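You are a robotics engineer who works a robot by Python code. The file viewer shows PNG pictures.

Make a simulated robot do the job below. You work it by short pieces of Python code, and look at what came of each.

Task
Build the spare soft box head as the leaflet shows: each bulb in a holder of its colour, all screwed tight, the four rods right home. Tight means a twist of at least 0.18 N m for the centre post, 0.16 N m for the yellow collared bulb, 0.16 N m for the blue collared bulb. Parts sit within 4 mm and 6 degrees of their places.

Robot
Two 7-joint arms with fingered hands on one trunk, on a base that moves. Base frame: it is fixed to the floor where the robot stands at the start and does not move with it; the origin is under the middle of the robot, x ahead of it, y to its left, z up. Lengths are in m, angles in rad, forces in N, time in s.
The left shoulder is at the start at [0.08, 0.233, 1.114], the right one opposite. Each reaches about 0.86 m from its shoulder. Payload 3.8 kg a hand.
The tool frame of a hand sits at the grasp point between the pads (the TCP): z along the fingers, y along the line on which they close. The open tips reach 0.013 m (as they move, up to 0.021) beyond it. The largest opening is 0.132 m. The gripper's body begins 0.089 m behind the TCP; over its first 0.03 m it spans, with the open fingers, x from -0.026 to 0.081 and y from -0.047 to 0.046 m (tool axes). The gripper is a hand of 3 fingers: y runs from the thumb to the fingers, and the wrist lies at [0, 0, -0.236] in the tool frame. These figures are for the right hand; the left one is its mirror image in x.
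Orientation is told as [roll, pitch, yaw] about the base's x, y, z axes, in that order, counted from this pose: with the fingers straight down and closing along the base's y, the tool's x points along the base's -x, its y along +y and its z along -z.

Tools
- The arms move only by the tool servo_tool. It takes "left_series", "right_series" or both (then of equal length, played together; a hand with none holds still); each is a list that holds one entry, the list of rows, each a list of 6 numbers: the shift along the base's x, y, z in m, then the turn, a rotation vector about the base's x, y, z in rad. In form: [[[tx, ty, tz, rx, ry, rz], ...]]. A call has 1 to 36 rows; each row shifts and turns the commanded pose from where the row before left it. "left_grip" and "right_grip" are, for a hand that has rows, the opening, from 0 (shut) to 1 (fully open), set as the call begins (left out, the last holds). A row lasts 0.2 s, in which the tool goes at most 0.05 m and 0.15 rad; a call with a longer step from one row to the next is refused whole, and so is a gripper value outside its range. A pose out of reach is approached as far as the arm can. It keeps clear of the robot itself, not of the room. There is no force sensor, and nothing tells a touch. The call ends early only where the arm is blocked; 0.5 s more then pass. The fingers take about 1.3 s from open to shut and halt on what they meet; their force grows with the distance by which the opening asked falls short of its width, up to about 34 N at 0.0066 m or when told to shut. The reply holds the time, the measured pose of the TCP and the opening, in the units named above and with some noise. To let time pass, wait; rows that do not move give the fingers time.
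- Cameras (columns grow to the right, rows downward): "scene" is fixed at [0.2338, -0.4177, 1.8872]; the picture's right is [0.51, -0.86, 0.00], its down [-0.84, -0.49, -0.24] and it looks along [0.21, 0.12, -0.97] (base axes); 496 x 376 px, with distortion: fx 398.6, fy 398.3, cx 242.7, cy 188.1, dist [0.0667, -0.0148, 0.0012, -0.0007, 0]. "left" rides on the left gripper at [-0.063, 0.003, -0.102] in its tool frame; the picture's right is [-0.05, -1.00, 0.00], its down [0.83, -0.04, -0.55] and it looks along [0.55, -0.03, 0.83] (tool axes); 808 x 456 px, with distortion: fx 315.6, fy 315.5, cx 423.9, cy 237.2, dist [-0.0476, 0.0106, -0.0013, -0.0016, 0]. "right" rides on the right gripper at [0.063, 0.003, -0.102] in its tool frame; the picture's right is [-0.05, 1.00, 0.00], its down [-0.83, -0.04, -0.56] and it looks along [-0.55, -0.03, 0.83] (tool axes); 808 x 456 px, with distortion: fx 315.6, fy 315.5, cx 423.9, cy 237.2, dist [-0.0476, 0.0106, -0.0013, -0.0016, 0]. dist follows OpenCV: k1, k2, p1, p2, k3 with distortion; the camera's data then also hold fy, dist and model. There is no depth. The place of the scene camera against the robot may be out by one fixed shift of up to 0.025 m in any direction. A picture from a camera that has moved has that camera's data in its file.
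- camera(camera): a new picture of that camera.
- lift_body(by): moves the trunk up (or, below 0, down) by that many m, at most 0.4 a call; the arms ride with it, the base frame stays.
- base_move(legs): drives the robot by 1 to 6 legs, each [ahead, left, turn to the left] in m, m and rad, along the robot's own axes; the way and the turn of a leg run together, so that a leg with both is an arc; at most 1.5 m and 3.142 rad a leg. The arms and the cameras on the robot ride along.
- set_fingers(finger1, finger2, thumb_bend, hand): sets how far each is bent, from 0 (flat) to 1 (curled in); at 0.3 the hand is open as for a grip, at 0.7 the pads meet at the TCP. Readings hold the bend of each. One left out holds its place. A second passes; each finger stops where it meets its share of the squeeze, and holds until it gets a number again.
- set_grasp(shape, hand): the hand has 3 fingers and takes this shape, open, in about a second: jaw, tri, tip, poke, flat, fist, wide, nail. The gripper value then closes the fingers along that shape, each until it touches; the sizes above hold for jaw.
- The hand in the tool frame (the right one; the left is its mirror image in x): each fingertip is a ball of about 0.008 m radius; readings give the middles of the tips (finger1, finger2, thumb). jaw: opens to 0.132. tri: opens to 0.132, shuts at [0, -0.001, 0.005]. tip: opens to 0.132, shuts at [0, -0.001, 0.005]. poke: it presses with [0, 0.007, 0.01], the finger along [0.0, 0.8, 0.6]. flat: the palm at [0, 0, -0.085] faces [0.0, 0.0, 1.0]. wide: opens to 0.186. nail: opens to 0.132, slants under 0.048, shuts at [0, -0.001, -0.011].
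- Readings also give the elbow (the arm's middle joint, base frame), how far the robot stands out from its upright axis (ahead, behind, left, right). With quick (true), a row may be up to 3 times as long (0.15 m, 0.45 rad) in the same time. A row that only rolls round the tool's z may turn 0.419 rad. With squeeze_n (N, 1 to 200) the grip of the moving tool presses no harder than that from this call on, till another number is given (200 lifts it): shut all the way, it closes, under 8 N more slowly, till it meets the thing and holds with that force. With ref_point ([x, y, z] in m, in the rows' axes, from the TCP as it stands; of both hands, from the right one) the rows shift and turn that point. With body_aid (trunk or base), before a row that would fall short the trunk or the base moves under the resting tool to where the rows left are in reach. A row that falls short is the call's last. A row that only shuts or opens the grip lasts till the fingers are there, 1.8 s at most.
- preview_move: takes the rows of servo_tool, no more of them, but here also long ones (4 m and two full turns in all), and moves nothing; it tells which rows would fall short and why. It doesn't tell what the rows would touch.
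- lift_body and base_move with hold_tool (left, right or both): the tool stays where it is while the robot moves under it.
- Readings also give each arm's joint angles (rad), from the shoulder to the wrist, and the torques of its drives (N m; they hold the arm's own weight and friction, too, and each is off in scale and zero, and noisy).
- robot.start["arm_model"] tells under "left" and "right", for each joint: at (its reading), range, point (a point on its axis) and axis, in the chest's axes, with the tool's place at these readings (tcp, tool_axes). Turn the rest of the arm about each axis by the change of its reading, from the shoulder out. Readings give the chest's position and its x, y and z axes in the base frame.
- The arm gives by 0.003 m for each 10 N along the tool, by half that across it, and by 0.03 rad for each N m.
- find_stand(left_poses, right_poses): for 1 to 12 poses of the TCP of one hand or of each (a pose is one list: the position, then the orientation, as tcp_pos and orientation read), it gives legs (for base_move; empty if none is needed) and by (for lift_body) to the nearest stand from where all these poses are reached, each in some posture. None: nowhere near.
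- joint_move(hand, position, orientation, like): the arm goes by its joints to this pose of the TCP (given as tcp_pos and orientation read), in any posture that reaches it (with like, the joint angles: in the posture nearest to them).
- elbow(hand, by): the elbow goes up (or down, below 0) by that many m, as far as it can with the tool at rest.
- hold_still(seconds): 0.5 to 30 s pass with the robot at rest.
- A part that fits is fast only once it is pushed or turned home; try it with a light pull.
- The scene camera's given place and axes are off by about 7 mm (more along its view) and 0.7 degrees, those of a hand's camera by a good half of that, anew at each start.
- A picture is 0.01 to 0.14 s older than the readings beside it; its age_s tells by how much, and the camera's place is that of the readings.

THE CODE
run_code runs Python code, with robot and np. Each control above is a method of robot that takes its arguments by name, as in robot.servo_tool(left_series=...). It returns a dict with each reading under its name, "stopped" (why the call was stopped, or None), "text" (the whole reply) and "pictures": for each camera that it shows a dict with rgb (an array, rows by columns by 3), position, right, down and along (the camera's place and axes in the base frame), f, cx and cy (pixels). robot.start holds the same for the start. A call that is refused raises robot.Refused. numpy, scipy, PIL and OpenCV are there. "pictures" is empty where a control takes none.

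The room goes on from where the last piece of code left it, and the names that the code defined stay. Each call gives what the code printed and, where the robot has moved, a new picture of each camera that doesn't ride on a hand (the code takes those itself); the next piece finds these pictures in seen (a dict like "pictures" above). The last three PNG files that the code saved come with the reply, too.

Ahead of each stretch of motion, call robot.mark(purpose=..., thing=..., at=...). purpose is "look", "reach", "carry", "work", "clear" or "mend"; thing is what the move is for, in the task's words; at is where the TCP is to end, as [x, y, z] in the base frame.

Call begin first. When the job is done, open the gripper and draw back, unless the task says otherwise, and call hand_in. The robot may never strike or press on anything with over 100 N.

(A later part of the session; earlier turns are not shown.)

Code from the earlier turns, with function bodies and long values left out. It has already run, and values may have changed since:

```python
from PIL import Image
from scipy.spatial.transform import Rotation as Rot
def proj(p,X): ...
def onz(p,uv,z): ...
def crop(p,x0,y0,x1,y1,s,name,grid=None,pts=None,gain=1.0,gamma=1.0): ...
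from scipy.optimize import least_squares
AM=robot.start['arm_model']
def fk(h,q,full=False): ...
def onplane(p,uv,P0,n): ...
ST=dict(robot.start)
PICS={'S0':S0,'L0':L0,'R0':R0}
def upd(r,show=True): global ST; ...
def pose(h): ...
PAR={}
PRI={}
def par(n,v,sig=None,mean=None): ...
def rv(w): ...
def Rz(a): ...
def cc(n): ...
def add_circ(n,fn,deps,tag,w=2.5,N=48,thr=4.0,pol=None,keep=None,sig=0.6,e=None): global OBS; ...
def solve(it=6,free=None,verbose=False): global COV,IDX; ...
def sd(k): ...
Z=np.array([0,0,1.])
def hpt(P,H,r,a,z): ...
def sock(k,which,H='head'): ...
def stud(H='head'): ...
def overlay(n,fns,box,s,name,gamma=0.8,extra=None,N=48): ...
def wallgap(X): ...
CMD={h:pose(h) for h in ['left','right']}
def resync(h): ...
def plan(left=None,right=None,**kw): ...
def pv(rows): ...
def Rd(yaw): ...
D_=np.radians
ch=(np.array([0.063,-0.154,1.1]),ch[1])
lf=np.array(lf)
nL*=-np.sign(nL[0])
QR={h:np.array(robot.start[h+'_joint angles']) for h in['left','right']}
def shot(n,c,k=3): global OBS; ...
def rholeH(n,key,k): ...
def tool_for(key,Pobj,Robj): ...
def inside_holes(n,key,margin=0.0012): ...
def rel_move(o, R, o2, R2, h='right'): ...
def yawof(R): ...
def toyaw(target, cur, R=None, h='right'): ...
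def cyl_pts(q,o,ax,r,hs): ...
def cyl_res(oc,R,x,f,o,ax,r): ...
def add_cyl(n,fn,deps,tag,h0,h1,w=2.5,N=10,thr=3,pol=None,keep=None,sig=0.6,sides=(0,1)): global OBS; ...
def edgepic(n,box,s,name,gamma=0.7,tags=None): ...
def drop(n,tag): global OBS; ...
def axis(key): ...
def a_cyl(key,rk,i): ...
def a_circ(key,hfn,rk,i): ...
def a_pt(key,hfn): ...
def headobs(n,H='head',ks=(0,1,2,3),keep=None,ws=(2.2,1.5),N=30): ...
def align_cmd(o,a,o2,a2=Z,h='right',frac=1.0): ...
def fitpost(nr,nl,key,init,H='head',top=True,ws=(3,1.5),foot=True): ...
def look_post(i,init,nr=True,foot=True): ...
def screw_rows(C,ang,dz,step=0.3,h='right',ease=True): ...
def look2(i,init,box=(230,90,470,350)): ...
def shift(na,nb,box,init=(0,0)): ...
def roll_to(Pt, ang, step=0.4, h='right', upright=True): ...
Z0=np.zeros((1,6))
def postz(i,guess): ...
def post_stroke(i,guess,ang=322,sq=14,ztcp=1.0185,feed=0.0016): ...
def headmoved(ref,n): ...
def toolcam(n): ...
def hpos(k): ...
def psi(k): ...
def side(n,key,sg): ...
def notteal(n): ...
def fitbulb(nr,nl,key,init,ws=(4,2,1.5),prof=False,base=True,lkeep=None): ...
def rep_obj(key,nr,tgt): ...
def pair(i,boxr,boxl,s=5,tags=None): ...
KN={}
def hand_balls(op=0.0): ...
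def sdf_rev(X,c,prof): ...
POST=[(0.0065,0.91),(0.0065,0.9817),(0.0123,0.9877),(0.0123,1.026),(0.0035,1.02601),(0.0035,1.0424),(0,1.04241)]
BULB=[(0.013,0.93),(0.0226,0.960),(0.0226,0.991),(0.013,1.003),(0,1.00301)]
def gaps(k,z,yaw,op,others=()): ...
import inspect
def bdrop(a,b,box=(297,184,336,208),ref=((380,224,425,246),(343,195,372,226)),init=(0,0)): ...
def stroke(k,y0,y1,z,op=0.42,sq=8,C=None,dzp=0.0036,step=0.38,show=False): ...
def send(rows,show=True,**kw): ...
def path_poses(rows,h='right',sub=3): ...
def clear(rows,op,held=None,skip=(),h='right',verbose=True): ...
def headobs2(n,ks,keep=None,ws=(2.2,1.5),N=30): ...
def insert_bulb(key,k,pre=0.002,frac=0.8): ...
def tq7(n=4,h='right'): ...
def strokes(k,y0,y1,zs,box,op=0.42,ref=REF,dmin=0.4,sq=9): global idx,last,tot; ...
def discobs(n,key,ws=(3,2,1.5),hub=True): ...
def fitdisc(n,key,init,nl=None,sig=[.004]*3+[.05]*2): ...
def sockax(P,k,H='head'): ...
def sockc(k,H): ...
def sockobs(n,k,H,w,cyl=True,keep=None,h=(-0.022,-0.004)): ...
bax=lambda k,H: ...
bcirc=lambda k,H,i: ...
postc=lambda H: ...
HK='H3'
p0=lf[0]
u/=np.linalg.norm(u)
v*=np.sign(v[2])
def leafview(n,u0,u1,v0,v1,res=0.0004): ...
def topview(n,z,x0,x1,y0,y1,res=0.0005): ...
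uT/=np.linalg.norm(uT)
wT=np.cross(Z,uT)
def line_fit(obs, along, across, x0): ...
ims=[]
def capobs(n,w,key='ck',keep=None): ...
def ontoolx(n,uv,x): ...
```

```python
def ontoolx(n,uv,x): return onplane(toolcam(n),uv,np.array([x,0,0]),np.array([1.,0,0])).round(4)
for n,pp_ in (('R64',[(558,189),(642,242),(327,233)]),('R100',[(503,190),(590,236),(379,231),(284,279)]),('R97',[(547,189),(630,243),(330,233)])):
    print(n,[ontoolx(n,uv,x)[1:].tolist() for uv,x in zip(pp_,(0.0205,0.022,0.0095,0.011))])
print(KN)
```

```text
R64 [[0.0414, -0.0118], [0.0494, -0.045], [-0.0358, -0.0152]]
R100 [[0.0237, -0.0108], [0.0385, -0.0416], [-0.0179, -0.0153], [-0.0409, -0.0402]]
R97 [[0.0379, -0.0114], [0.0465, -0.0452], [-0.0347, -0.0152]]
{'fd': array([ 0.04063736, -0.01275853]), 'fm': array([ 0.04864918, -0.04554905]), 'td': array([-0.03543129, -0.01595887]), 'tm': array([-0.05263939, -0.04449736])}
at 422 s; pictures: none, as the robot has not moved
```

```python
def jaw_balls(yf,yt=None):
    # yf, yt: |y| of the finger tips and thumb tip
    yt=yf+0.0012 if yt is None else yt;B=[]
    a=(yf-0.0072)/(0.0265-0.0072);b_=(yt-0.0063)/(0.0275-0.0063)
    L=lambda p,q,t:np.array(p)+t*(np.array(q)-np.array(p))
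    F=[np.array([yf,0.0047]),L((0.0237,-0.0105),(0.0414,-0.0118),a),L((0.0385,-0.0416),(0.0494,-0.045),a),np.array([0.026,-0.092])]
    Tm=[np.array([-yt,0.0037]),L((-0.0179,-0.0148),(-0.0358,-0.0152),b_),L((-0.0409,-0.0402),(-0.0526,-0.0445),b_),np.array([-0.03,-0.09])]
    for x,c,r in [(0.012,F,1.0),(-0.012,F,1.0),(0,Tm,1.07)]:
        rr=np.array([0.008,0.009,0.0103,0.0115])*r
        for i in range(3):
            for t in np.linspace(0,1,7): B.append([x,*(c[i]+t*(c[i+1]-c[i])),rr[i]+t*(rr[i+1]-rr[i])])
        d=c[0]-c[1];d/=np.linalg.norm(d);o=np.array([d[1],-d[0]])*np.sign(c[0][0])
        for sx in(-0.003,0.003): B.append([x+sx,*(c[0]+o*0.007+d*0.0062),0.001])
        for p,r2 in [(c[1],0.0065),(c[2],0.0075)]:
            for sx in(-1,1): B.append([x+sx*0.004,p[0]+np.sign(p[0])*0.002,p[1],r2])
    return np.array(B)
def seg_d(X,A,B_):
    d=B_-A;t=np.clip((X-A)@d/(d@d),0,1);return np.linalg.norm(X-A-t[:,None]*d,axis=1)
def tray_sdf(X,rods='ABCD'):
    D={'floor':X[:,2]-0.854};u_,w_=X@uT,X@wT
    def rim(s): return np.hypot(np.maximum(np.abs(s)-0.0015,0),np.maximum(X[:,2]-0.864,0))
    D['rimN']=rim(w_-0.436);D['rimR']=rim(u_-0.574)
    for k in rods:
        A,B_=PAR['rodtip'+k],PAR['rodend'+k]
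        D['rod'+k]=np.minimum(seg_d(X,A,B_)-0.004,seg_d(X,B_-uT*0.028,B_-uT*0.004)-0.0065)
    return D
def tray_clear(P_,T,B,rods='ABCD'):
    X=P_+B[:,:3]@T.T;return {k:round(float((v-B[:,3]).min())*1000,1) for k,v in tray_sdf(X,rods).items()}
ck=PAR['ck'][:3].copy()
for yaw in range(0,360,15):
    T=Rd(D_(yaw));P_=np.r_[ck[:2],0.8692]-T@np.array([0,0.0018,0])
    c=tray_clear(P_,T,jaw_balls(0.018),'AB');print(yaw,c)
print('rods')
for k,others in (('A','B'),('D','C'),('B','C'),('B','A')):
    for gam in (-35,-30,-25,-20,-15,0,15,20,25,30,35):
        T=rv(uT*D_(gam))@Rd(D_(82.6));G=PAR['rodtip'+k]+uT*0.12;P_=G-T@np.array([0,-0.0004,0.0043])
        c=tray_clear(P_,T,jaw_balls(0.014),others)
        if min(c.values())>-1.5: print(k,gam,'wrist w',round(-T[:,2]@wT,2),c)
```

```text
0 {'floor': 0.2, 'rimN': 5.5, 'rimR': 15.9, 'rodA': -4.9, 'rodB': -3.7}
15 {'floor': 0.2, 'rimN': 1.7, 'rimR': 17.4, 'rodA': -6.4, 'rodB': 2.4}
30 {'floor': 0.2, 'rimN': -0.8, 'rimR': 20.5, 'rodA': -12.1, 'rodB': 7.9}
45 {'floor': 0.2, 'rimN': -1.9, 'rimR': 25.0, 'rodA': -8.8, 'rodB': 12.9}
60 {'floor': 0.2, 'rimN': -1.7, 'rimR': 30.6, 'rodA': -3.0, 'rodB': 18.0}
75 {'floor': 0.2, 'rimN': -0.8, 'rimR': 30.3, 'rodA': 2.3, 'rodB': 14.5}
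90 {'floor': 0.2, 'rimN': -0.8, 'rimR': 25.6, 'rodA': 7.1, 'rodB': 8.5}
105 {'floor': 0.2, 'rimN': -1.7, 'rimR': 19.7, 'rodA': 12.0, 'rodB': 2.2}
120 {'floor': 0.2, 'rimN': -1.9, 'rimR': 15.6, 'rodA': 13.4, 'rodB': -3.7}
135 {'floor': 0.2, 'rimN': -0.8, 'rimR': 13.5, 'rodA': 7.7, 'rodB': -6.3}
150 {'floor': 0.2, 'rimN': 1.7, 'rimR': 12.6, 'rodA': 1.6, 'rodB': -4.2}
165 {'floor': 0.2, 'rimN': 5.4, 'rimR': 13.2, 'rodA': -4.7, 'rodB': 1.4}
180 {'floor': 0.2, 'rimN': 9.8, 'rimR': 13.2, 'rodA': -9.9, 'rodB': 7.8}
195 {'floor': 0.2, 'rimN': 10.8, 'rimR': 12.6, 'rodA': -9.6, 'rodB': 14.0}
210 {'floor': 0.2, 'rimN': 5.9, 'rimR': 13.5, 'rodA': -3.4, 'rodB': 18.3}
225 {'floor': 0.2, 'rimN': 2.0, 'rimR': 15.6, 'rodA': 2.7, 'rodB': 13.2}
240 {'floor': 0.2, 'rimN': -0.6, 'rimR': 19.6, 'rodA': 8.4, 'rodB': 8.2}
255 {'floor': 0.2, 'rimN': -1.8, 'rimR': 25.5, 'rodA': 13.6, 'rodB': 2.9}
270 {'floor': 0.2, 'rimN': -1.8, 'rimR': 30.3, 'rodA': 11.7, 'rodB': -2.9}
285 {'floor': 0.2, 'rimN': -0.6, 'rimR': 30.7, 'rodA': 6.7, 'rodB': -7.8}
300 {'floor': 0.2, 'rimN': 2.0, 'rimR': 25.1, 'rodA': 1.7, 'rodB': -7.5}
315 {'floor': 0.2, 'rimN': 5.8, 'rimR': 20.6, 'rodA': -3.9, 'rodB': -2.0}
330 {'floor': 0.2, 'rimN': 10.8, 'rimR': 17.5, 'rodA': -9.7, 'rodB': -6.5}
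345 {'floor': 0.2, 'rimN': 9.9, 'rimR': 15.9, 'rodA': -11.1, 'rodB': -8.2}
rods
D -35 wrist w 0.57 {'floor': -1.2, 'rimN': 79.9, 'rimR': 252.2, 'rodC': 2.9}
D -30 wrist w 0.5 {'floor': -0.3, 'rimN': 78.1, 'rimR': 251.9, 'rodC': 2.7}
D -25 wrist w 0.42 {'floor': 0.7, 'rimN': 75.6, 'rimR': 251.7, 'rodC': 1.7}
D -20 wrist w 0.34 {'floor': 1.9, 'rimN': 72.8, 'rimR': 251.4, 'rodC': 0.9}
D -15 wrist w 0.26 {'floor': 3.2, 'rimN': 70.1, 'rimR': 251.1, 'rodC': -0.4}
B 15 wrist w -0.26 {'floor': 2.5, 'rimN': 10.3, 'rimR': 250.1, 'rodC': 0.2}
B 20 wrist w -0.34 {'floor': 1.5, 'rimN': 8.0, 'rimR': 250.0, 'rodC': 1.1}
B 25 wrist w -0.42 {'floor': 0.7, 'rimN': 5.5, 'rimR': 249.9, 'rodC': 1.4}
B 30 wrist w -0.5 {'floor': -0.1, 'rimN': 2.8, 'rimR': 249.8, 'rodC': 1.7}
B 35 wrist w -0.57 {'floor': -0.7, 'rimN': -0.4, 'rimR': 249.5, 'rodC': 2.6}
B -35 wrist w 0.57 {'floor': -1.2, 'rimN': 29.1, 'rimR': 252.5, 'rodA': 3.2}
B -30 wrist w 0.5 {'floor': -0.3, 'rimN': 28.7, 'rimR': 252.3, 'rodA': 3.0}
B -25 wrist w 0.42 {'floor': 0.8, 'rimN': 28.0, 'rimR': 252.0, 'rodA': 2.0}
B -20 wrist w 0.34 {'floor': 1.9, 'rimN': 26.7, 'rimR': 251.8, 'rodA': 1.1}
B -15 wrist w 0.26 {'floor': 3.2, 'rimN': 25.2, 'rimR': 251.5, 'rodA': -0.1}
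at 422 s; pictures: none, as the robot has not moved
```

```python
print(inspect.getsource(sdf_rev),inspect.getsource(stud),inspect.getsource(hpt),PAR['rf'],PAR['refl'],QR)
BODY=[(0.0816,0.853),(0.0816,0.9074),(0,0.90741)]
DISC=[(0.0418,1.0255),(0.0418,1.028),(0.0095,1.0281),(0.0095,1.05),(0,1.0501)]
HB=np.array([[x,y,z,0.028] for x in (0,) for y in(-0.02,0,0.02) for z in(-0.105,-0.125)]+[[0,0,z,0.04] for z in(-0.15,-0.17,-0.19,-0.21)]+[[0,0,-0.236,0.048]]+[[0.063+0.55*t,0.003,-0.102-0.83*t,0.018] for t in(0.005,0.02,0.035,0.05)]+[[0.04,0,-0.14,0.015]])
def rod_line(k,depth=0.04):
    M=sock(k,0,HK)(PAR)[0];a=sockax(PAR,k,HK);return M-a*depth,M+a*(0.323-depth)
LF0=lf[0]
def world_sdf(X,rods=(),skip_sock=None):
    H=PAR[HK];D={}
    D['body']=sdf_rev(X,H,BODY);D['disc']=np.minimum(sdf_rev(X,H,DISC),sdf_rev(X,H,POST))
    D['bulb']=np.min([sdf_rev(X,hpos(j),BULB) for j in range(4)],axis=0)
    Y=(X-np.r_[H[:2],0])@Rz(H[2]);q_=np.abs(np.c_[Y[:,:2],Y[:,2]-0.922])-np.array([0.076,0.076,0.015]);D['refl']=np.linalg.norm(np.maximum(q_,0),axis=1)+np.minimum(q_.max(1),0)
    D['sock']=np.min([seg_d(X,sock(j,0,HK)(PAR)[0]-sockax(PAR,j,HK)*0.008,sock(j,0,HK)(PAR)[0]-sockax(PAR,j,HK)*0.05)-0.012 for j in range(4)],axis=0)
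    w_=X@wT;u_=X@uT
    D['table']=np.hypot(np.maximum(0.42-w_,0),np.maximum(X[:,2]-np.where(u_>0.12,0.878,0.853),0))
    D['wall']=wallgap(X)
    Yl=np.c_[(X-p0)@u,(X-p0)@v,(X-p0)@nL];q_=np.abs(Yl-np.array([0.21,0.17,0]))-np.array([0.225,0.175,0.003]);D['leaflet']=np.linalg.norm(np.maximum(q_,0),axis=1)
    for j in rods: D[f'rod{j}']=seg_d(X,*rod_line(j))-0.0065
    return D
def ins_pose(k,g,rho,s,phi=0.0):
    # s: height of the rod's tip over the socket's mouth
    M=sock(k,0,HK)(PAR)[0];a=sockax(PAR,k,HK);e2=np.cross(Z,a);e2/=np.linalg.norm(e2);e1=np.cross(e2,a)
    z=np.cos(D_(rho))*e1+np.sin(D_(rho))*e2;T=np.c_[a,np.cross(z,a),z];T=T@rv(np.array([0,-D_(phi),0]))
    return M+a*(s+g)-T@np.array([0,-0.0004,0.0043]),T
HANDC=np.vstack([jaw_balls(0.012),HB]);HANDO=np.vstack([jaw_balls(0.022),HB])
def hand_clear(P_,T,B,rods=()):
    X=P_+B[:,:3]@T.T;d={k:(v_-B[:,3]).min() for k,v_ in world_sdf(X,rods).items()};k=min(d,key=d.get);return d[k],k
print(ins_pose(3,0.11,0,0)[1].round(2))
for k in range(4):
    print('socket',k)
    for g in (0.11,0.14,0.17,0.20):
        print('  g',g,[(rho,)+(lambda c:(int(c[0]*1000),c[1][:4]))(min(hand_clear(*ins_pose(k,g,rho,s),HANDO) for s in(0.02,-0.048))) for rho in (-120,-90,-60,-30,0,30,45,60,90,120)])
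```

```text
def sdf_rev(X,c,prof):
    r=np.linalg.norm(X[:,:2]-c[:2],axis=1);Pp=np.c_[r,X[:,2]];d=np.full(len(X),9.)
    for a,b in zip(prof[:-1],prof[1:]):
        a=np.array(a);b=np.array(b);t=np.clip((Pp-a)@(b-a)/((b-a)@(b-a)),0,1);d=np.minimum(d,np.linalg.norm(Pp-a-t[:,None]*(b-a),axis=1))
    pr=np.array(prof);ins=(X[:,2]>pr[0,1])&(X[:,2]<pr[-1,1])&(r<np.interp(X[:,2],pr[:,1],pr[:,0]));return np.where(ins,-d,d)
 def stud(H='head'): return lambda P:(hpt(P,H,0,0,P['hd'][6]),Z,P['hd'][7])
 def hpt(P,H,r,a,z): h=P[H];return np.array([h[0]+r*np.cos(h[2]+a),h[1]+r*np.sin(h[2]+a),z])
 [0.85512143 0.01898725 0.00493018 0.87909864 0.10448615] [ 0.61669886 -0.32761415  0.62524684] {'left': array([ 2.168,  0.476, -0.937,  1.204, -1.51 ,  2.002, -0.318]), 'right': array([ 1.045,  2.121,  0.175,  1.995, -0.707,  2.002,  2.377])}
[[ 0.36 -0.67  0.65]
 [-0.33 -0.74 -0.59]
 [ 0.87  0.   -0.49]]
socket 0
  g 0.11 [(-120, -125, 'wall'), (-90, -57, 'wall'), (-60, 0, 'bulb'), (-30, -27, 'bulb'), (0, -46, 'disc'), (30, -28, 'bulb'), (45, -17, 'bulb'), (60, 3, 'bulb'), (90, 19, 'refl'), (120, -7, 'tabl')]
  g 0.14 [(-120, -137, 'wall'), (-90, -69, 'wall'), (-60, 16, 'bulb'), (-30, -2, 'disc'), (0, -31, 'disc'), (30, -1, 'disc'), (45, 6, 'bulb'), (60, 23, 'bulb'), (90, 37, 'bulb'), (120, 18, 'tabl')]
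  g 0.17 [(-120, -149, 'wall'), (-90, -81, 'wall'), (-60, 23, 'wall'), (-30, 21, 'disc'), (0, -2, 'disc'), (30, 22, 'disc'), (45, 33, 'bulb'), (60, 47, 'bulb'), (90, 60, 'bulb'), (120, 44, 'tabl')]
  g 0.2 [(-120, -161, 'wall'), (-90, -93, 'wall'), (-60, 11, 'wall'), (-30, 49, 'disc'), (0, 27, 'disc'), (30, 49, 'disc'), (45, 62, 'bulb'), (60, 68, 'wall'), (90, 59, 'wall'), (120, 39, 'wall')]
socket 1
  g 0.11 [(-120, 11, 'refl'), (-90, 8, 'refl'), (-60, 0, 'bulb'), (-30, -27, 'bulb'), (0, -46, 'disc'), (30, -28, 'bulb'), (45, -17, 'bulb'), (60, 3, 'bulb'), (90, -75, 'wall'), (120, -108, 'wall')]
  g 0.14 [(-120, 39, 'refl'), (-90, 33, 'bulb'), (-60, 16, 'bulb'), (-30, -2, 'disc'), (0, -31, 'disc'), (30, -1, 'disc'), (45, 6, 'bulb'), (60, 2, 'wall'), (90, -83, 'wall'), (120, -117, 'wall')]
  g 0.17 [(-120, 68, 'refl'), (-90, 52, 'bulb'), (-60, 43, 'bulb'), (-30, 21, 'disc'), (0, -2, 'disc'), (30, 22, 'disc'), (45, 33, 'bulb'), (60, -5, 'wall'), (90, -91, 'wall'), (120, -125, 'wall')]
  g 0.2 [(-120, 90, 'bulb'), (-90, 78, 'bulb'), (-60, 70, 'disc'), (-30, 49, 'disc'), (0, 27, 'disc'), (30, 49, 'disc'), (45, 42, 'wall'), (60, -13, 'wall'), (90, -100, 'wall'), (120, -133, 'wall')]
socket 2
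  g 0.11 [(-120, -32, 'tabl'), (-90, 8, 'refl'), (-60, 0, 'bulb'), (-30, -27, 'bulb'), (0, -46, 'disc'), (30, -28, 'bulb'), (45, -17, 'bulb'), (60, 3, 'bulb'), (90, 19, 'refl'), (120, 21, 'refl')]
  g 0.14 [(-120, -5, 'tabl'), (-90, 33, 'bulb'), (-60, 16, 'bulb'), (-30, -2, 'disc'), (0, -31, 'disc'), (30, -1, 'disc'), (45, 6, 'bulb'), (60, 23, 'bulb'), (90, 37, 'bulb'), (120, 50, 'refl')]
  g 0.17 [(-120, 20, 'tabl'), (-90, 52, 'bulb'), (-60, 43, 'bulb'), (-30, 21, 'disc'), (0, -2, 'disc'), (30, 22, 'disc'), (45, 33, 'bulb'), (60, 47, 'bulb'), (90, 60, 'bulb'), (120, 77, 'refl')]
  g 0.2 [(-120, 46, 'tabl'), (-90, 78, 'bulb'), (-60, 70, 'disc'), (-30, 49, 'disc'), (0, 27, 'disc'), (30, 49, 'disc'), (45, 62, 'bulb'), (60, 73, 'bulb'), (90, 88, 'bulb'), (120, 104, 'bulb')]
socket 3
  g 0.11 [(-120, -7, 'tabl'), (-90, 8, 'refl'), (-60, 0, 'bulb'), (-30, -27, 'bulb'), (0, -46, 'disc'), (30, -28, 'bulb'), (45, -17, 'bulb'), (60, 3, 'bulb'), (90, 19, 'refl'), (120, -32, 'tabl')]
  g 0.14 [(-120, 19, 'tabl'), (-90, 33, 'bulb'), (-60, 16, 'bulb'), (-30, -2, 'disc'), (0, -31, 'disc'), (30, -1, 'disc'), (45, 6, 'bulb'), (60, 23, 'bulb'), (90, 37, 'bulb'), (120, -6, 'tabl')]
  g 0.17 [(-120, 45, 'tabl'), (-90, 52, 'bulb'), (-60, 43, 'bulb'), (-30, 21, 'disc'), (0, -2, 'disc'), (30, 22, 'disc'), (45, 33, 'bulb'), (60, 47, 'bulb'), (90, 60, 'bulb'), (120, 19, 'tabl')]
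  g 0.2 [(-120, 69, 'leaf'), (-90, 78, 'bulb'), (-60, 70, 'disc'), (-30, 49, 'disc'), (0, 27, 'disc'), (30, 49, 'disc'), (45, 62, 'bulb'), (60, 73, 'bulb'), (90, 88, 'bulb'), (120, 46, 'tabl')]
at 422 s; pictures: none, as the robot has not moved
```

```python
import time
CH0=(np.array(ST['chest position']),np.array(ST['chest axes']).T if abs(np.array(ST['chest axes']).T[0,2]-ch[1][0,2])<0.02 else np.array(ST['chest axes']));B0=np.array(ST['robot x, y, heading'])
print(CH0,B0)
def chof(b):
    Q=Rz(b[2]-B0[2]);return np.r_[b[:2],0]+Q@(CH0[0]-np.r_[B0[:2],0]),Q@CH0[1]
LIM=np.array(AM['right']['range'])
def jac_ik(Pt,Tt,chs,q0,h='right',it=40,center=True):
    c,R=chs;Pt=R.T@(Pt-c);Tt=R.T@Tt;q=np.array(q0,float);lim=np.array(AM[h]['range'])
    for i in range(it):
        p,T,pts,axs=fk(h,q,True);E=Tt@T.T;e=np.r_[Pt-p,Rot.from_matrix(E).as_rotvec()*0.3]
        J=np.vstack([np.cross(axs,p-pts).T,axs.T*0.3]);Jp=J.T@np.linalg.inv(J@J.T+2e-4*np.eye(6))
        z=np.exp(-(q-lim[:,0])/0.25)-np.exp(-(lim[:,1]-q)/0.25) if center and i<it-6 else np.zeros(7)
        z=z*0.8;dq=Jp@e+z-Jp@(J@z);m=np.abs(dq).max()
        q=np.clip(q+dq*min(1,0.35/max(m,1e-9)),lim[:,0],lim[:,1])
    p,T,pts,axs=fk(h,q,True);err=np.linalg.norm(Pt-p)+0.3*np.linalg.norm(Rot.from_matrix(Tt@T.T).as_rotvec())
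    mg=np.minimum(q-lim[:,0],lim[:,1]-q);mg[3]=min(q[3]-0.5+0.25,lim[3,1]-q[3])
    return q,err,mg.min(),c+pts@R.T
def pick_pose(k,g,gam=-25,phi=0.0):
    T=rv(uT*D_(gam))@Rd(D_(82.6))@rv(np.array([0,-D_(phi),0]));G=PAR['rodtip'+k]+uT*g;return G-T@np.array([0,-0.0004,0.0043]),T
qH=np.array(ST['right_joint angles']);qT=np.array([2.1,2.3,-1.95,1.84,-1.45,1.35,0.3])
POS={'cap':[(np.r_[ck[:2],0.869],Rd(D_(83)))],'capup':[(np.r_[ck[:2],0.95],Rd(D_(83)))],'pin':[(np.r_[PAR[HK][:2],1.07],Rd(D_(83)))],'D':[pick_pose('D',0.16)],'A':[pick_pose('A',0.19)]}
t0=time.time()
def evalstand(b,POS,verbose=False):
    chs=chof(b);out={}
    for name,ps in POS.items():
        best=None
        for i,(P_,T) in enumerate(ps):
            q,err,mg,pts=jac_ik(P_,T,chs,qT if P_[1]<-0.3 else qH,it=30);sc=mg if err<0.002 else -err
            if best is None or sc>best[0]: best=(sc,i,q,pts)
        out[name]=best
        if verbose: print('  ',name,round(best[0],2),best[1],best[2].round(2),'elb',best[3][3].round(3))
    return out
POS['FL']=[ins_pose(0,0.17,r_,0.0) for r_ in(25,40)];POS['FR']=[ins_pose(3,0.15,r_,0.0) for r_ in(60,90)]
POS['NL']=[ins_pose(1,0.15,r_,0.0) for r_ in(-50,-75,-100)];POS['NR']=[ins_pose(2,0.19,r_,0.0) for r_ in(-100,-120,-140)]
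evalstand(B0,POS,True);print(time.time()-t0)
```

```text
(array([ 0.0625, -0.1539,  1.0988]), array([[ 0.8027, -0.4773,  0.3576],
       [ 0.436 ,  0.8787,  0.1943],
       [-0.407 ,  0.    ,  0.9134]])) [ 0.0366 -0.1677  0.497 ]
   cap -0.13 0 [ 0.85  2.57 -1.62  2.36 -0.82  0.53 -0.01] elb [ 0.271 -0.564  1.324]
   capup -0.24 0 [ 1.54  2.57 -1.55  2.36 -1.12  1.26  0.26] elb [ 0.219 -0.626  1.252]
   pin 0.38 0 [ 2.46  0.9  -1.67  1.32 -1.05  1.62  1.52] elb [ 0.49  -0.286  1.275]
   D 0.5 0 [ 1.57  2.03 -1.48  2.01 -1.02  1.45  0.85] elb [ 0.378 -0.602  1.199]
   A 0.22 0 [ 1.44  2.26 -1.45  2.3  -1.02  1.31  0.85] elb [ 0.316 -0.618  1.234]
   FL 0.98 0 [ 1.99  1.06 -1.44  1.43 -1.33  0.41 -1.4 ] elb [ 0.534 -0.346  1.162]
   FR -0.03 0 [ 1.7   1.51 -1.33  2.33 -2.86  1.31  0.6 ] elb [ 0.495 -0.496  1.147]
   NL 0.21 0 [ 1.63  1.05 -1.07  2.31  0.57 -0.75  2.23] elb [ 0.536 -0.374  1.079]
   NR 0.47 0 [ 1.43  1.78 -1.32  2.05  0.32  1.2   2.16] elb [ 0.439 -0.567  1.16 ]
0.6152880191802979
at 422 s; pictures: none, as the robot has not moved
```

```python
def evalstand(b,POS,verbose=False,seeds=None):
    chs=chof(b);out={}
    for name,ps in POS.items():
        best=None
        for i,(P_,T) in enumerate(ps):
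            S=[qT if P_[1]<-0.3 else qH]+([np.array([1.7,1.3,-1.2,2.0,0.2,-1.0,-2.0]),np.array([1.7,1.3,-1.2,2.0,0.2,1.0,2.0])] if name in('FR','NL','NR') else [])
            for q0 in S:
                q,err,mg,pts=jac_ik(P_,T,chs,q0,it=24);sc=mg if err<0.003 else -err
                if best is None or sc>best[0]: best=(sc,i,q,pts)
        out[name]=best
        if verbose: print('  ',name,round(best[0],2),best[1],best[2].round(2),'elb',best[3][3].round(3))
    return out
t0=time.time();RES=[]
for th in (0.2,0.35,0.497):
    for x in (-0.11,-0.06,-0.01):
        for y in (-0.15,-0.21,-0.27):
            b_=np.array([x,y,th]);o_=evalstand(b_,POS);ls=chof(b_);ls=ls[0]+ls[1]@np.array([0.02,0.233,0.018])
            RES.append((min(v_[0] for v_ in o_.values()),b_))
            print(b_,'Lsh gap',round(wallgap(ls),2),{k:round(float(v_[0]),2) for k,v_ in o_.items()})
print(time.time()-t0)
shot('S110','scene')
Image.fromarray(np.hstack([topview(n,0.0,-0.7,0.9,-1.2,0.6,res=0.003) for n in ('S110','R49','R65')])).save('a.png')
```

```text
[-0.11 -0.15  0.2 ] Lsh gap 0.27 {'cap': 0.63, 'capup': 0.5, 'pin': -0.08, 'D': 0.32, 'A': 0.41, 'FL': -0.1, 'FR': 0.96, 'NL': 0.76, 'NR': 0.79}
[-0.11 -0.21  0.2 ] Lsh gap 0.33 {'cap': 0.63, 'capup': 0.49, 'pin': -0.11, 'D': 0.34, 'A': 0.45, 'FL': -0.14, 'FR': 0.92, 'NL': 0.8, 'NR': 0.81}
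[-0.11 -0.27  0.2 ] Lsh gap 0.39 {'cap': 0.55, 'capup': 0.49, 'pin': -0.15, 'D': 0.35, 'A': 0.48, 'FL': -0.18, 'FR': 0.8, 'NL': 0.71, 'NR': 0.86}
[-0.06 -0.15  0.2 ] Lsh gap 0.26 {'cap': 0.49, 'capup': 0.43, 'pin': -0.04, 'D': 0.4, 'A': 0.45, 'FL': -0.04, 'FR': 0.99, 'NL': 0.73, 'NR': 0.76}
[-0.06 -0.21  0.2 ] Lsh gap 0.32 {'cap': 0.44, 'capup': 0.47, 'pin': -0.07, 'D': 0.43, 'A': 0.5, 'FL': -0.08, 'FR': 0.98, 'NL': 0.83, 'NR': 0.79}
[-0.06 -0.27  0.2 ] Lsh gap 0.38 {'cap': 0.36, 'capup': 0.39, 'pin': -0.11, 'D': 0.45, 'A': 0.54, 'FL': -0.12, 'FR': 0.96, 'NL': 0.75, 'NR': 0.81}
[-0.01 -0.15  0.2 ] Lsh gap 0.25 {'cap': 0.34, 'capup': 0.28, 'pin': 0.24, 'D': 0.44, 'A': 0.48, 'FL': 0.34, 'FR': 0.75, 'NL': 0.56, 'NR': 0.65}
[-0.01 -0.21  0.2 ] Lsh gap 0.31 {'cap': 0.27, 'capup': 0.31, 'pin': -0.04, 'D': 0.48, 'A': 0.54, 'FL': -0.03, 'FR': 0.84, 'NL': 0.74, 'NR': 0.67}
[-0.01 -0.27  0.2 ] Lsh gap 0.37 {'cap': 0.18, 'capup': 0.22, 'pin': -0.08, 'D': 0.51, 'A': 0.57, 'FL': -0.08, 'FR': 0.89, 'NL': 0.88, 'NR': 0.73}
[-0.11 -0.15  0.35] Lsh gap 0.27 {'cap': 0.39, 'capup': 0.33, 'pin': -0.04, 'D': 0.36, 'A': 0.42, 'FL': -0.05, 'FR': 1.08, 'NL': 0.75, 'NR': 0.75}
[-0.11 -0.21  0.35] Lsh gap 0.33 {'cap': 0.44, 'capup': 0.39, 'pin': -0.08, 'D': 0.39, 'A': 0.46, 'FL': -0.09, 'FR': 1.02, 'NL': 0.81, 'NR': 0.77}
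[-0.11 -0.27  0.35] Lsh gap 0.39 {'cap': 0.45, 'capup': 0.49, 'pin': -0.11, 'D': 0.41, 'A': 0.5, 'FL': -0.11, 'FR': 1.01, 'NL': 0.81, 'NR': 0.79}
[-0.06 -0.15  0.35] Lsh gap 0.27 {'cap': 0.25, 'capup': 0.18, 'pin': 0.16, 'D': 0.41, 'A': 0.46, 'FL': 0.19, 'FR': 0.83, 'NL': 0.57, 'NR': 0.73}
[-0.06 -0.21  0.35] Lsh gap 0.33 {'cap': 0.31, 'capup': 0.24, 'pin': -0.04, 'D': 0.44, 'A': 0.51, 'FL': -0.03, 'FR': 0.87, 'NL': 0.74, 'NR': 0.74}
[-0.06 -0.27  0.35] Lsh gap 0.39 {'cap': 0.27, 'capup': 0.31, 'pin': -0.08, 'D': 0.48, 'A': 0.55, 'FL': -0.08, 'FR': 0.93, 'NL': 0.93, 'NR': 0.79}
[-0.01 -0.15  0.35] Lsh gap 0.26 {'cap': 0.11, 'capup': 0.02, 'pin': 0.35, 'D': 0.45, 'A': 0.48, 'FL': 0.74, 'FR': 0.61, 'NL': 0.42, 'NR': 0.67}
[-0.01 -0.21  0.35] Lsh gap 0.32 {'cap': 0.17, 'capup': 0.09, 'pin': 0.17, 'D': 0.49, 'A': 0.44, 'FL': 0.42, 'FR': 0.65, 'NL': 0.59, 'NR': 0.69}
[-0.01 -0.27  0.35] Lsh gap 0.38 {'cap': 0.1, 'capup': 0.14, 'pin': -0.04, 'D': 0.53, 'A': 0.44, 'FL': -0.03, 'FR': 0.74, 'NL': 0.79, 'NR': 0.7}
[-0.11  -0.15   0.497] Lsh gap 0.28 {'cap': 0.18, 'capup': 0.1, 'pin': -0.06, 'D': 0.37, 'A': 0.46, 'FL': -0.01, 'FR': 0.94, 'NL': 0.59, 'NR': 0.71}
[-0.11  -0.21   0.497] Lsh gap 0.34 {'cap': 0.22, 'capup': 0.14, 'pin': -0.04, 'D': 0.4, 'A': 0.48, 'FL': -0.04, 'FR': 0.96, 'NL': 0.74, 'NR': 0.84}
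[-0.11  -0.27   0.497] Lsh gap 0.4 {'cap': 0.29, 'capup': 0.22, 'pin': -0.08, 'D': 0.43, 'A': 0.51, 'FL': -0.09, 'FR': 1.0, 'NL': 0.91, 'NR': 0.85}
[-0.06  -0.15   0.497] Lsh gap 0.28 {'cap': 0.05, 'capup': -0.04, 'pin': 0.33, 'D': 0.43, 'A': 0.5, 'FL': 0.65, 'FR': 0.7, 'NL': 0.42, 'NR': 0.63}
[-0.06  -0.21   0.497] Lsh gap 0.34 {'cap': 0.08, 'capup': -0.01, 'pin': 0.13, 'D': 0.46, 'A': 0.54, 'FL': 0.32, 'FR': 0.73, 'NL': 0.58, 'NR': 0.67}
[-0.06  -0.27   0.497] Lsh gap 0.4 {'cap': 0.16, 'capup': 0.08, 'pin': -0.04, 'D': 0.49, 'A': 0.53, 'FL': -0.03, 'FR': 0.8, 'NL': 0.77, 'NR': 0.68}
[-0.01  -0.15   0.497] Lsh gap 0.27 {'cap': -0.05, 'capup': -0.15, 'pin': 0.36, 'D': 0.49, 'A': 0.38, 'FL': 0.99, 'FR': 0.49, 'NL': 0.28, 'NR': 0.66}
[-0.01  -0.21   0.497] Lsh gap 0.33 {'cap': -0.04, 'capup': -0.1, 'pin': 0.34, 'D': 0.51, 'A': 0.35, 'FL': 0.77, 'FR': 0.52, 'NL': 0.49, 'NR': 0.67}
[-0.01  -0.27   0.497] Lsh gap 0.39 {'cap': 0.02, 'capup': -0.03, 'pin': -0.06, 'D': 0.55, 'A': 0.33, 'FL': 0.43, 'FR': 0.59, 'NL': 0.64, 'NR': 0.72}
27.081180095672607
at 422 s; pictures: a.png
```

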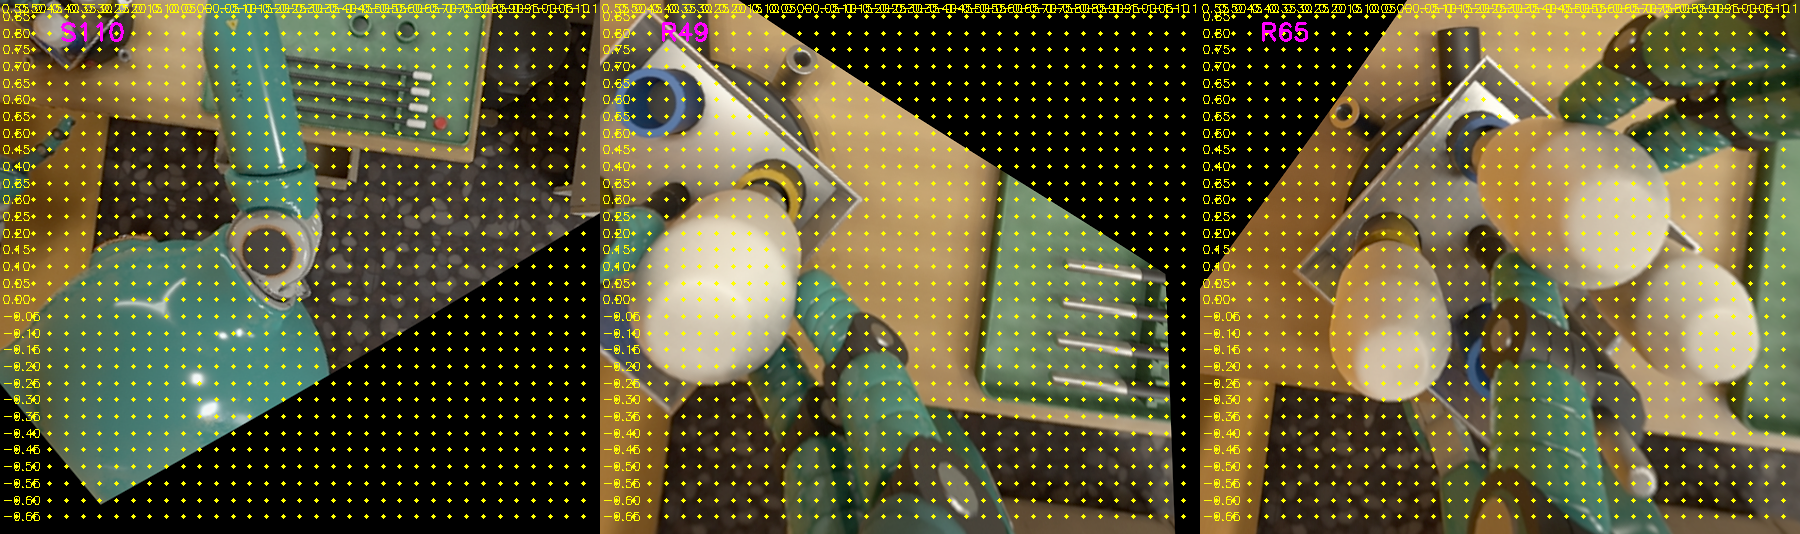

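```python
def ride(X,b_): return np.r_[b_[:2],0]+(np.atleast_2d(X)-np.r_[B0[:2],0])@Rz(b_[2]-B0[2]).T
PL,TL=pose('left');Ltips=PL+np.array(ST['left_fingertips'])@TL.T;print(Ltips)
POS2={k:POS[k] for k in ('cap','capup','pin','FL','NL')};POS2['pin']=[(np.r_[PAR[HK][:2],1.066],Rd(D_(83)))]
for th in (0.2,0.25,0.3):
    for x in (-0.025,-0.005,0.015):
        for y in (-0.145,-0.16,-0.175):
            b_=np.array([x,y,th]);o_=evalstand(b_,POS2);tips=ride(Ltips,b_);d=world_sdf(tips);d=min(min(v_) for k,v_ in d.items() if k!='table')-0.009
            print(b_,'elb gap',round(wallgap(ride(ST['left_elbow'],b_)[0]),3),'tips',round(d,3),{k:round(float(v_[0]),2) for k,v_ in o_.items()})
Image.fromarray(np.hstack([crop(PICS['R83'],0,200,300,456,2.5,None,grid=20,gamma=0.5),crop(PICS['R65'],0,200,300,456,2.5,None,grid=20,gamma=0.5)])).save('a.png')
```

```text
[[ 0.43629053  0.11009121  0.99856719]
 [ 0.4429671   0.10644768  0.97572166]
 [ 0.37591119 -0.02598233  0.98690285]]
[-0.025 -0.145  0.2  ] elb gap 0.079 tips 0.037 {'cap': 0.38, 'capup': 0.32, 'pin': -0.01, 'FL': 0.08, 'NL': 0.59}
[-0.025 -0.16   0.2  ] elb gap 0.094 tips 0.039 {'cap': 0.4, 'capup': 0.33, 'pin': -0.01, 'FL': -0.01, 'NL': 0.64}
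[-0.025 -0.175  0.2  ] elb gap 0.109 tips 0.043 {'cap': 0.38, 'capup': 0.35, 'pin': -0.02, 'FL': -0.02, 'NL': 0.68}
[-0.005 -0.145  0.2  ] elb gap 0.077 tips 0.017 {'cap': 0.32, 'capup': 0.26, 'pin': 0.3, 'FL': 0.43, 'NL': 0.53}
[-0.005 -0.16   0.2  ] elb gap 0.092 tips 0.019 {'cap': 0.34, 'capup': 0.27, 'pin': 0.22, 'FL': 0.33, 'NL': 0.57}
[-0.005 -0.175  0.2  ] elb gap 0.107 tips 0.026 {'cap': 0.32, 'capup': 0.29, 'pin': -0.0, 'FL': 0.17, 'NL': 0.62}
[ 0.015 -0.145  0.2  ] elb gap 0.074 tips -0.003 {'cap': 0.26, 'capup': 0.19, 'pin': 0.34, 'FL': 0.63, 'NL': 0.47}
[ 0.015 -0.16   0.2  ] elb gap 0.089 tips 0.001 {'cap': 0.28, 'capup': 0.21, 'pin': 0.32, 'FL': 0.55, 'NL': 0.51}
[ 0.015 -0.175  0.2  ] elb gap 0.104 tips 0.01 {'cap': 0.26, 'capup': 0.23, 'pin': 0.29, 'FL': 0.46, 'NL': 0.56}
[-0.025 -0.145  0.25 ] elb gap 0.081 tips 0.048 {'cap': 0.3, 'capup': 0.23, 'pin': 0.28, 'FL': 0.36, 'NL': 0.54}
[-0.025 -0.16   0.25 ] elb gap 0.096 tips 0.045 {'cap': 0.31, 'capup': 0.25, 'pin': 0.12, 'FL': 0.23, 'NL': 0.58}
[-0.025 -0.175  0.25 ] elb gap 0.111 tips 0.045 {'cap': 0.33, 'capup': 0.26, 'pin': -0.01, 'FL': -0.04, 'NL': 0.63}
[-0.005 -0.145  0.25 ] elb gap 0.079 tips 0.029 {'cap': 0.24, 'capup': 0.17, 'pin': 0.33, 'FL': 0.58, 'NL': 0.49}
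[-0.005 -0.16   0.25 ] elb gap 0.094 tips 0.025 {'cap': 0.26, 'capup': 0.18, 'pin': 0.31, 'FL': 0.5, 'NL': 0.52}
[-0.005 -0.175  0.25 ] elb gap 0.109 tips 0.025 {'cap': 0.27, 'capup': 0.2, 'pin': 0.26, 'FL': 0.4, 'NL': 0.57}
[ 0.015 -0.145  0.25 ] elb gap 0.076 tips 0.011 {'cap': 0.18, 'capup': 0.11, 'pin': 0.36, 'FL': 0.74, 'NL': 0.43}
[ 0.015 -0.16   0.25 ] elb gap 0.091 tips 0.005 {'cap': 0.2, 'capup': 0.12, 'pin': 0.34, 'FL': 0.67, 'NL': 0.47}
[ 0.015 -0.175  0.25 ] elb gap 0.106 tips 0.005 {'cap': 0.21, 'capup': 0.14, 'pin': 0.32, 'FL': 0.6, 'NL': 0.51}
[-0.025 -0.145  0.3  ] elb gap 0.084 tips 0.064 {'cap': 0.22, 'capup': 0.15, 'pin': 0.32, 'FL': 0.52, 'NL': 0.5}
[-0.025 -0.16   0.3  ] elb gap 0.099 tips 0.059 {'cap': 0.23, 'capup': 0.16, 'pin': 0.29, 'FL': 0.43, 'NL': 0.53}
[-0.025 -0.175  0.3  ] elb gap 0.114 tips 0.055 {'cap': 0.25, 'capup': 0.18, 'pin': 0.2, 'FL': 0.32, 'NL': 0.58}
[-0.005 -0.145  0.3  ] elb gap 0.082 tips 0.048 {'cap': 0.16, 'capup': 0.09, 'pin': 0.35, 'FL': 0.69, 'NL': 0.44}
[-0.005 -0.16   0.3  ] elb gap 0.097 tips 0.04 {'cap': 0.17, 'capup': 0.1, 'pin': 0.34, 'FL': 0.62, 'NL': 0.47}
[-0.005 -0.175  0.3  ] elb gap 0.112 tips 0.035 {'cap': 0.19, 'capup': 0.11, 'pin': 0.31, 'FL': 0.55, 'NL': 0.52}
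[ 0.015 -0.145  0.3  ] elb gap 0.079 tips 0.032 {'cap': 0.11, 'capup': 0.02, 'pin': 0.37, 'FL': 0.83, 'NL': 0.38}
[ 0.015 -0.16   0.3  ] elb gap 0.094 tips 0.023 {'cap': 0.12, 'capup': 0.04, 'pin': 0.36, 'FL': 0.77, 'NL': 0.43}
[ 0.015 -0.175  0.3  ] elb gap 0.109 tips 0.016 {'cap': 0.13, 'capup': 0.05, 'pin': 0.35, 'FL': 0.71, 'NL': 0.46}
at 422 s; pictures: a.png
```

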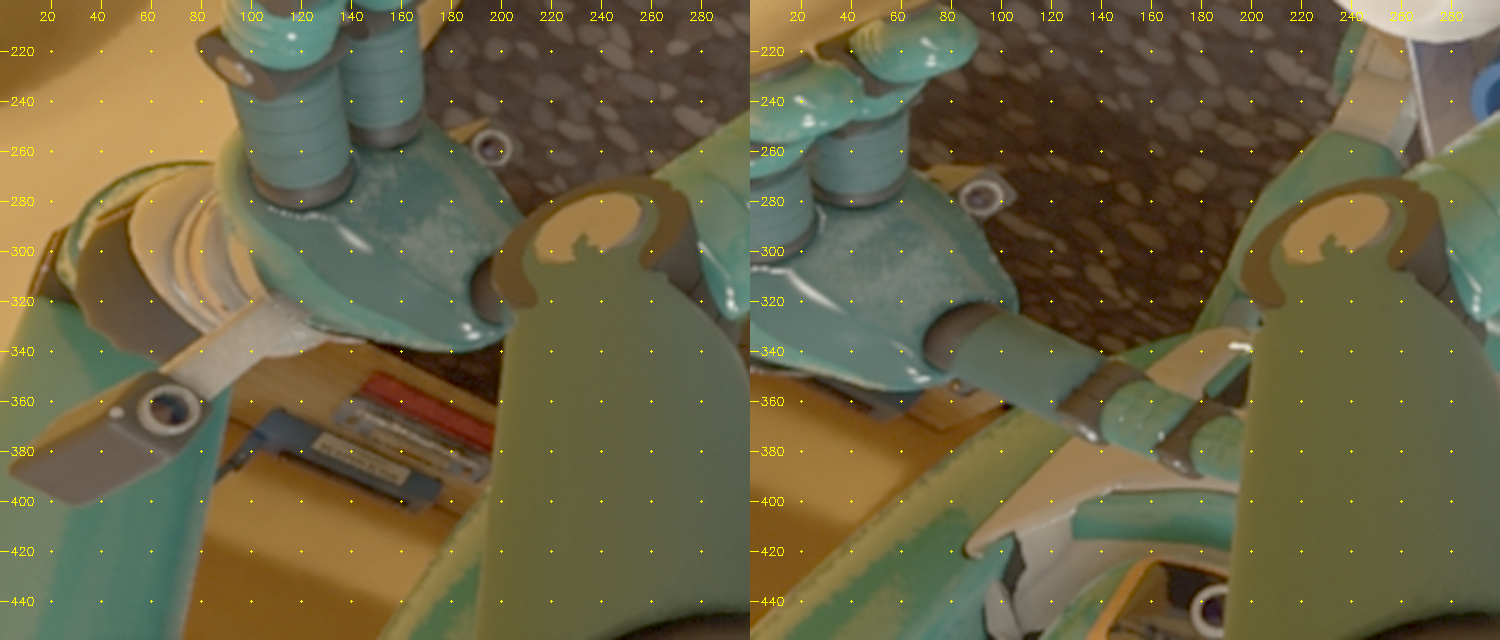

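```python
HB=np.vstack([HB,[[-0.04,0,-0.125,0.013]]]);HANDC=np.vstack([jaw_balls(0.012),HB]);HANDO=np.vstack([jaw_balls(0.022),HB])
P_,T=CMD['right']
robot.mark(purpose='clear',thing='disc',at=[P_[0],P_[1],1.075])
rows=plan(right=[(P_+Z*0.012,None,0.008),((P_[0],P_[1],1.075),Rd(D_(88)),0.025)],blend=0.005)['right']
r=send({'right':np.vstack([[[0,0,0.001,0,0,0]],Z0,rows-np.r_[0,0,0.001/len(rows),0,0,0]])},right_grip=0.2)
shot('R111','right');shot('L111','left');idx=112
a1=crop(PICS['L111'],310,50,450,140,6,None,grid=10,gamma=0.7);a2=crop(PICS['R111'],325,90,535,280,4,None,grid=10,gamma=0.8)
Image.fromarray(np.vstack([a1,a2])).save('a.png')
```

```text
t425.0 right n=7 [0.5666 0.0011 1.0752] [0.003, -0.002, 1.534] err mm [-1.2 -0.2  0.2] mrad [ 2.  3. -2.] w 0.0268 elb [0.5078, -0.2849, 1.243] 
   q [2.304, 0.897, -1.386, 1.318, -1.208, 1.77, 1.496] tq [17.0, 2.84, 6.72, -1.36, 0.09, -0.02, 0.04] chest [0.0626, -0.1539, 1.0988]
at 425 s; pictures: scene, a.png
```

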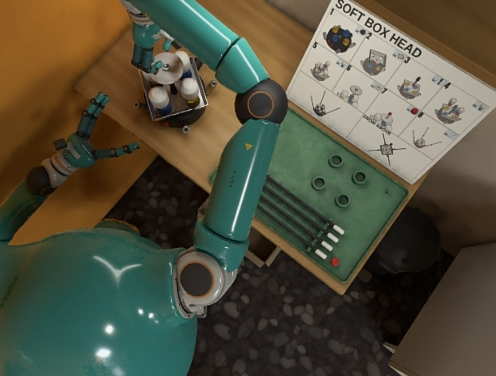

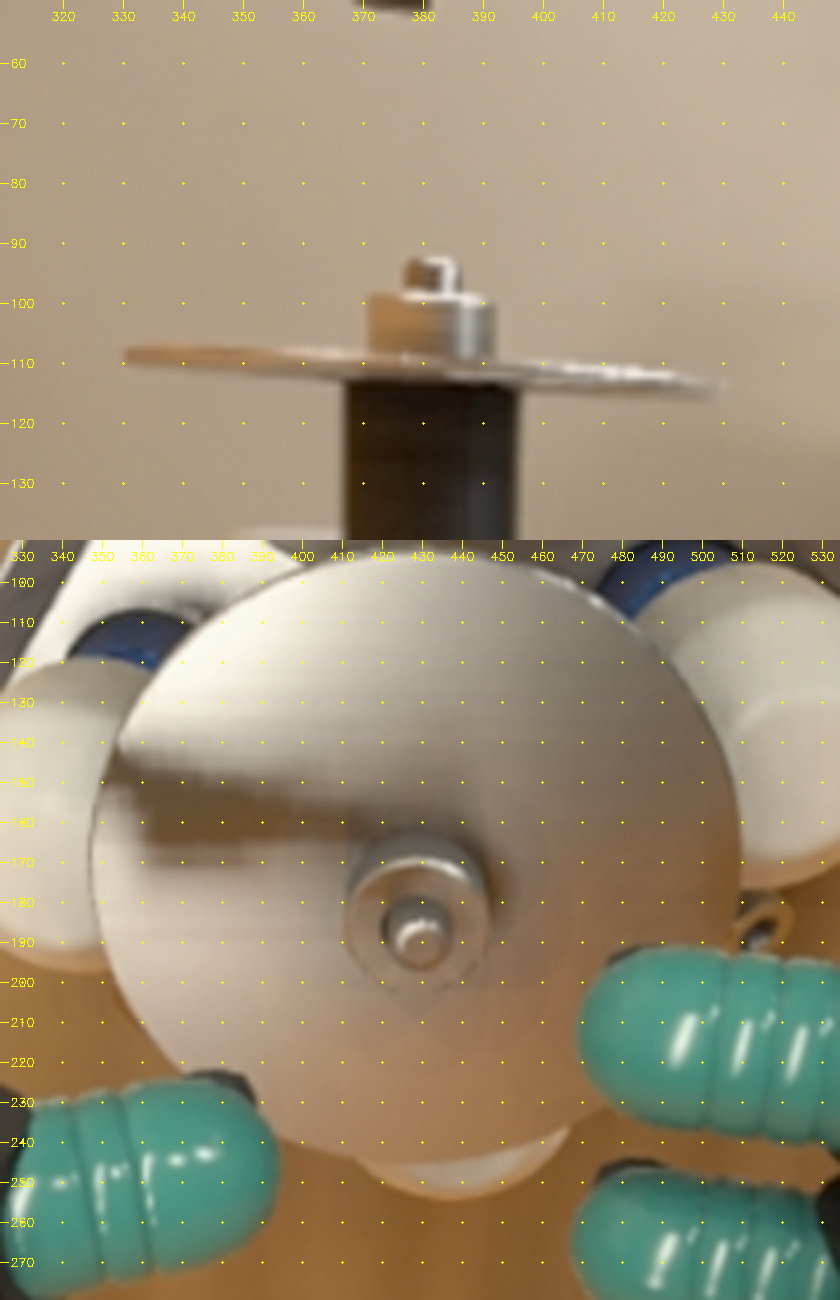

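```python
par('dp',np.r_[PAR[HK][:2],1.037,0,0],[.003]*3+[.003]*2);par('pin',np.r_[PAR[HK][:2],1.0424,0,0],[.002]*3+[.001]*2);par('pq',[0.0029,0.0036],[.0005,.0005])
kk=notteal('R111')
for w in (3,2,1.2):
    add_circ('R111',a_circ('dp',lambda P:P['dh'][0],'dq',2),['dp','dq','dh'],'drim',w=w,N=64,thr=4,keep=kk)
    add_circ('R111',a_circ('dp',0.0,'dq',0),['dp','dq'],'dhole',w=min(w,1.5),N=32,thr=3,pol=[1,1,1],keep=lambda uv,X:uv[:,1]<189)
    add_circ('R111',a_circ('pin',0.0,'pq',0),['pin','pq'],'ptop',w=min(w,2),N=24,thr=3,pol=[-1,-1,-1])
    add_cyl('L111',a_cyl('pin','pq',1),['pin','pq'],'pside',-0.004,-0.0015,w=w,N=4,thr=3)
    add_cyl('L111',a_cyl('dp','dq',1),['dp','dq'],'hside',-0.007,-0.002,w=w,N=5,thr=3)
    add_cyl('L111',postc('H3'),['H3','pr'],'pg',1.006,1.023,w=w,N=8,thr=5)
    sockobs('L111',1,'H3',w,cyl=False);sockobs('L111',2,'H3',w,h=(-0.03,-0.004));sockobs('R111',3,'H3',w,h=(-0.014,-0.004))
    solve(4,free=['dp','pin','pq','pic_R111','pic_L111','H3'])
print(PAR['dp'],PAR['pin'],PAR['pq'],PAR['H3'],sd('pin'))
pair(111,(395,150,465,220),(360,80,405,120),9)
robot.mark(purpose='reach',thing='red cap',at=[ck[0],ck[1],0.869])
r=robot.set_grasp(shape='jaw',hand='right');upd(r,False);print(r['stopped'],ST['right_fingertips'])
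S1=np.array([-0.017,-0.152,0.275]);dth=S1[2]-B0[2];dl=(Rz(-B0[2]-dth*0.35)@np.r_[S1[:2]-B0[:2],0])[:2];print(dl,dth)
r=robot.base_move(legs=[[float(dl[0]),float(dl[1]),float(dth)]]);upd(r);print(r['text'][-700:])
```

```text
[ 5.67099254e-01  1.39357955e-03  1.03709061e+00 -2.82289017e-06
 -9.27755566e-04] [ 5.67000574e-01  1.72079599e-03  1.04028864e+00 -9.33402832e-06
  5.04112414e-07] [0.00280833 0.00373145] [0.56711207 0.00145344 0.04764561] [0.00025827 0.00024217 0.00071362 0.00099997 0.00099996]
None [[0.0113, 0.0694, 0.0063], [-0.0119, 0.07, 0.0059], [-0.0001, -0.0729, 0.0055]]
[-0.04256505  0.03616167] -0.22199999999999998
t 427.7 stopped None
  left [0.3901, -0.0268, 0.9862] [-3.127, -1.327, 2.465] w 0.132 elb [-0.0215, 0.2609, 0.8103] 
    q [0.436, 0.588, -0.405, 2.388, -2.423, 0.253, -1.686] tq [5.96, 2.88, 2.35, 4.01, -0.17, -0.77, -0.06]
  right [0.5386, -0.1034, 1.0761] [0.002, -0.001, 1.307] w 0.1316 elb [0.4174, -0.3678, 1.2395] 
    q [2.304, 0.897, -1.386, 1.319, -1.206, 1.77, 1.497] tq [17.72, 3.23, 7.1, -1.27, 0.18, 0.02, 0.04]
0.8103]
right_tcp_pos: [0.5386, -0.1034, 1.0761]
right_orientation: [0.002, -0.001, 1.307]
right_gripper_width: 0.1316
right_shape: jaw
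right_bend: [0.3, 0.3, 0.3]
right_fingertips: [[0.0117, 0.0744, 0.0046], [-0.0117, 0.0733, 0.0053], [0.0004, -0.0746, 0.0035]]
right_joint angles: [2.304, 0.897, -1.386, 1.319, -1.206, 1.77, 1.497]
right_joint torques: [17.72, 3.23, 7.1, -1.27, 0.18, 0.02, 0.04]
right_elbow: [0.4174, -0.3678, 1.2395]
trunk travel left (down, up): [-0.398, 0.083]
robot x, y, heading: [-0.0206, -0.1525, 0.27]
stands out: [0.629, 0.28, 0.475, 0.394]
chest position: [0.0138, -0.143, 1.0993]
chest axes: [[0.8795, 0.2463, -0.4072], [-0.2697, 0.9629, 0.0], [0.3921, 0.1098, 0.9133]]
at 428 s; pictures: scene, a.png
```

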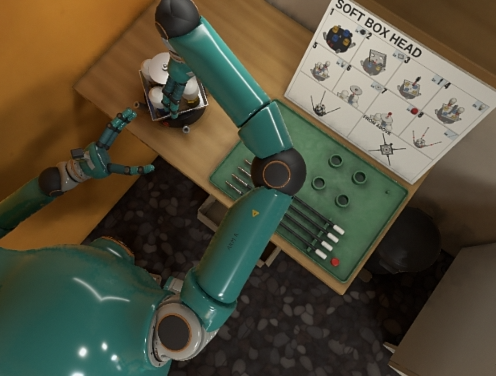

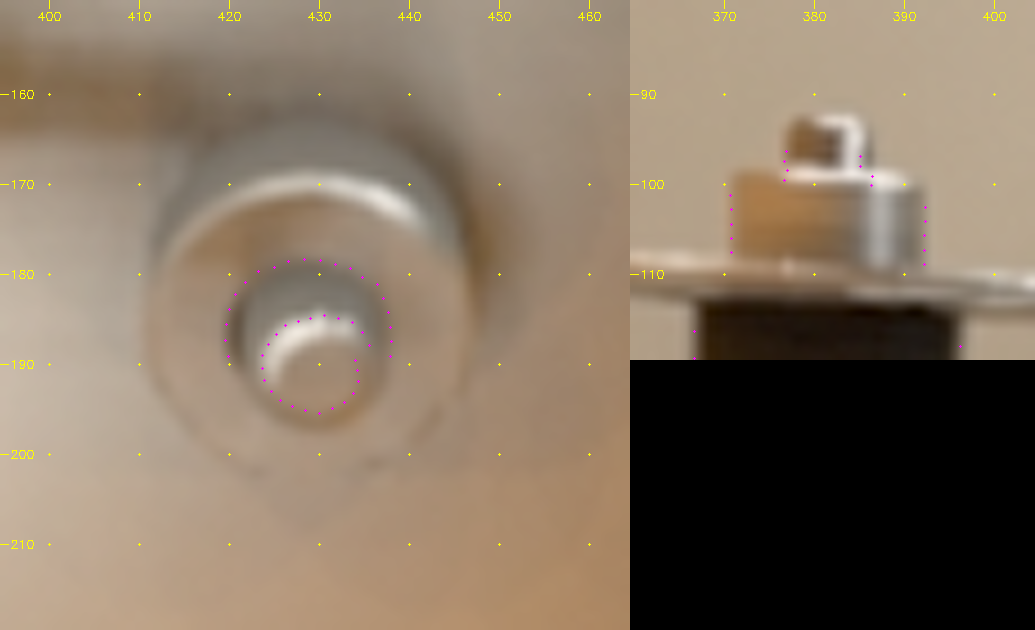

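```python
B1=np.array(ST['robot x, y, heading']);ch=(np.array(ST['chest position']),np.array(ST['chest axes']).T)
resync('left');resync('right')
shot('L112','left');shot('R112','right');idx=113
PRI['pic_L112']=(np.zeros(6),np.array([.003]*3+[.004]*3))
a0=overlay('L112',[sock(1,0,HK),sock(2,0,HK),a_circ('dp',PAR['dh'][0],'dq',2)],(150,30,560,400),2.4,'a.png',N=20)
ck=PAR['ck'][:3].copy();Tc=Rd(D_(83));Pc=np.r_[ck[:2],0.8697]-Tc@np.array([0,0.0024,0])
wps=[((0.47,-0.36,1.03),Rd(D_(80))),((Pc[0],Pc[1],0.96),Tc),((Pc[0],Pc[1],0.905),None,0.025)]
rows=plan(right=wps,blend=0.04)['right'];print(len(rows));pv({'right':rows})
H=PAR['pin'][:2]
pv(plan(right=wps+[(Pc,None),(Pc+Z*0.09,None),((0.54,-0.15,1.075),Rd(D_(85))),((H[0],H[1],1.075),None),((H[0],H[1],1.05),None)]))
```

```text
15
preview 15 rows: every row is in reach
preview 31 rows: every row is in reach
at 428 s; pictures: scene, a.png
```

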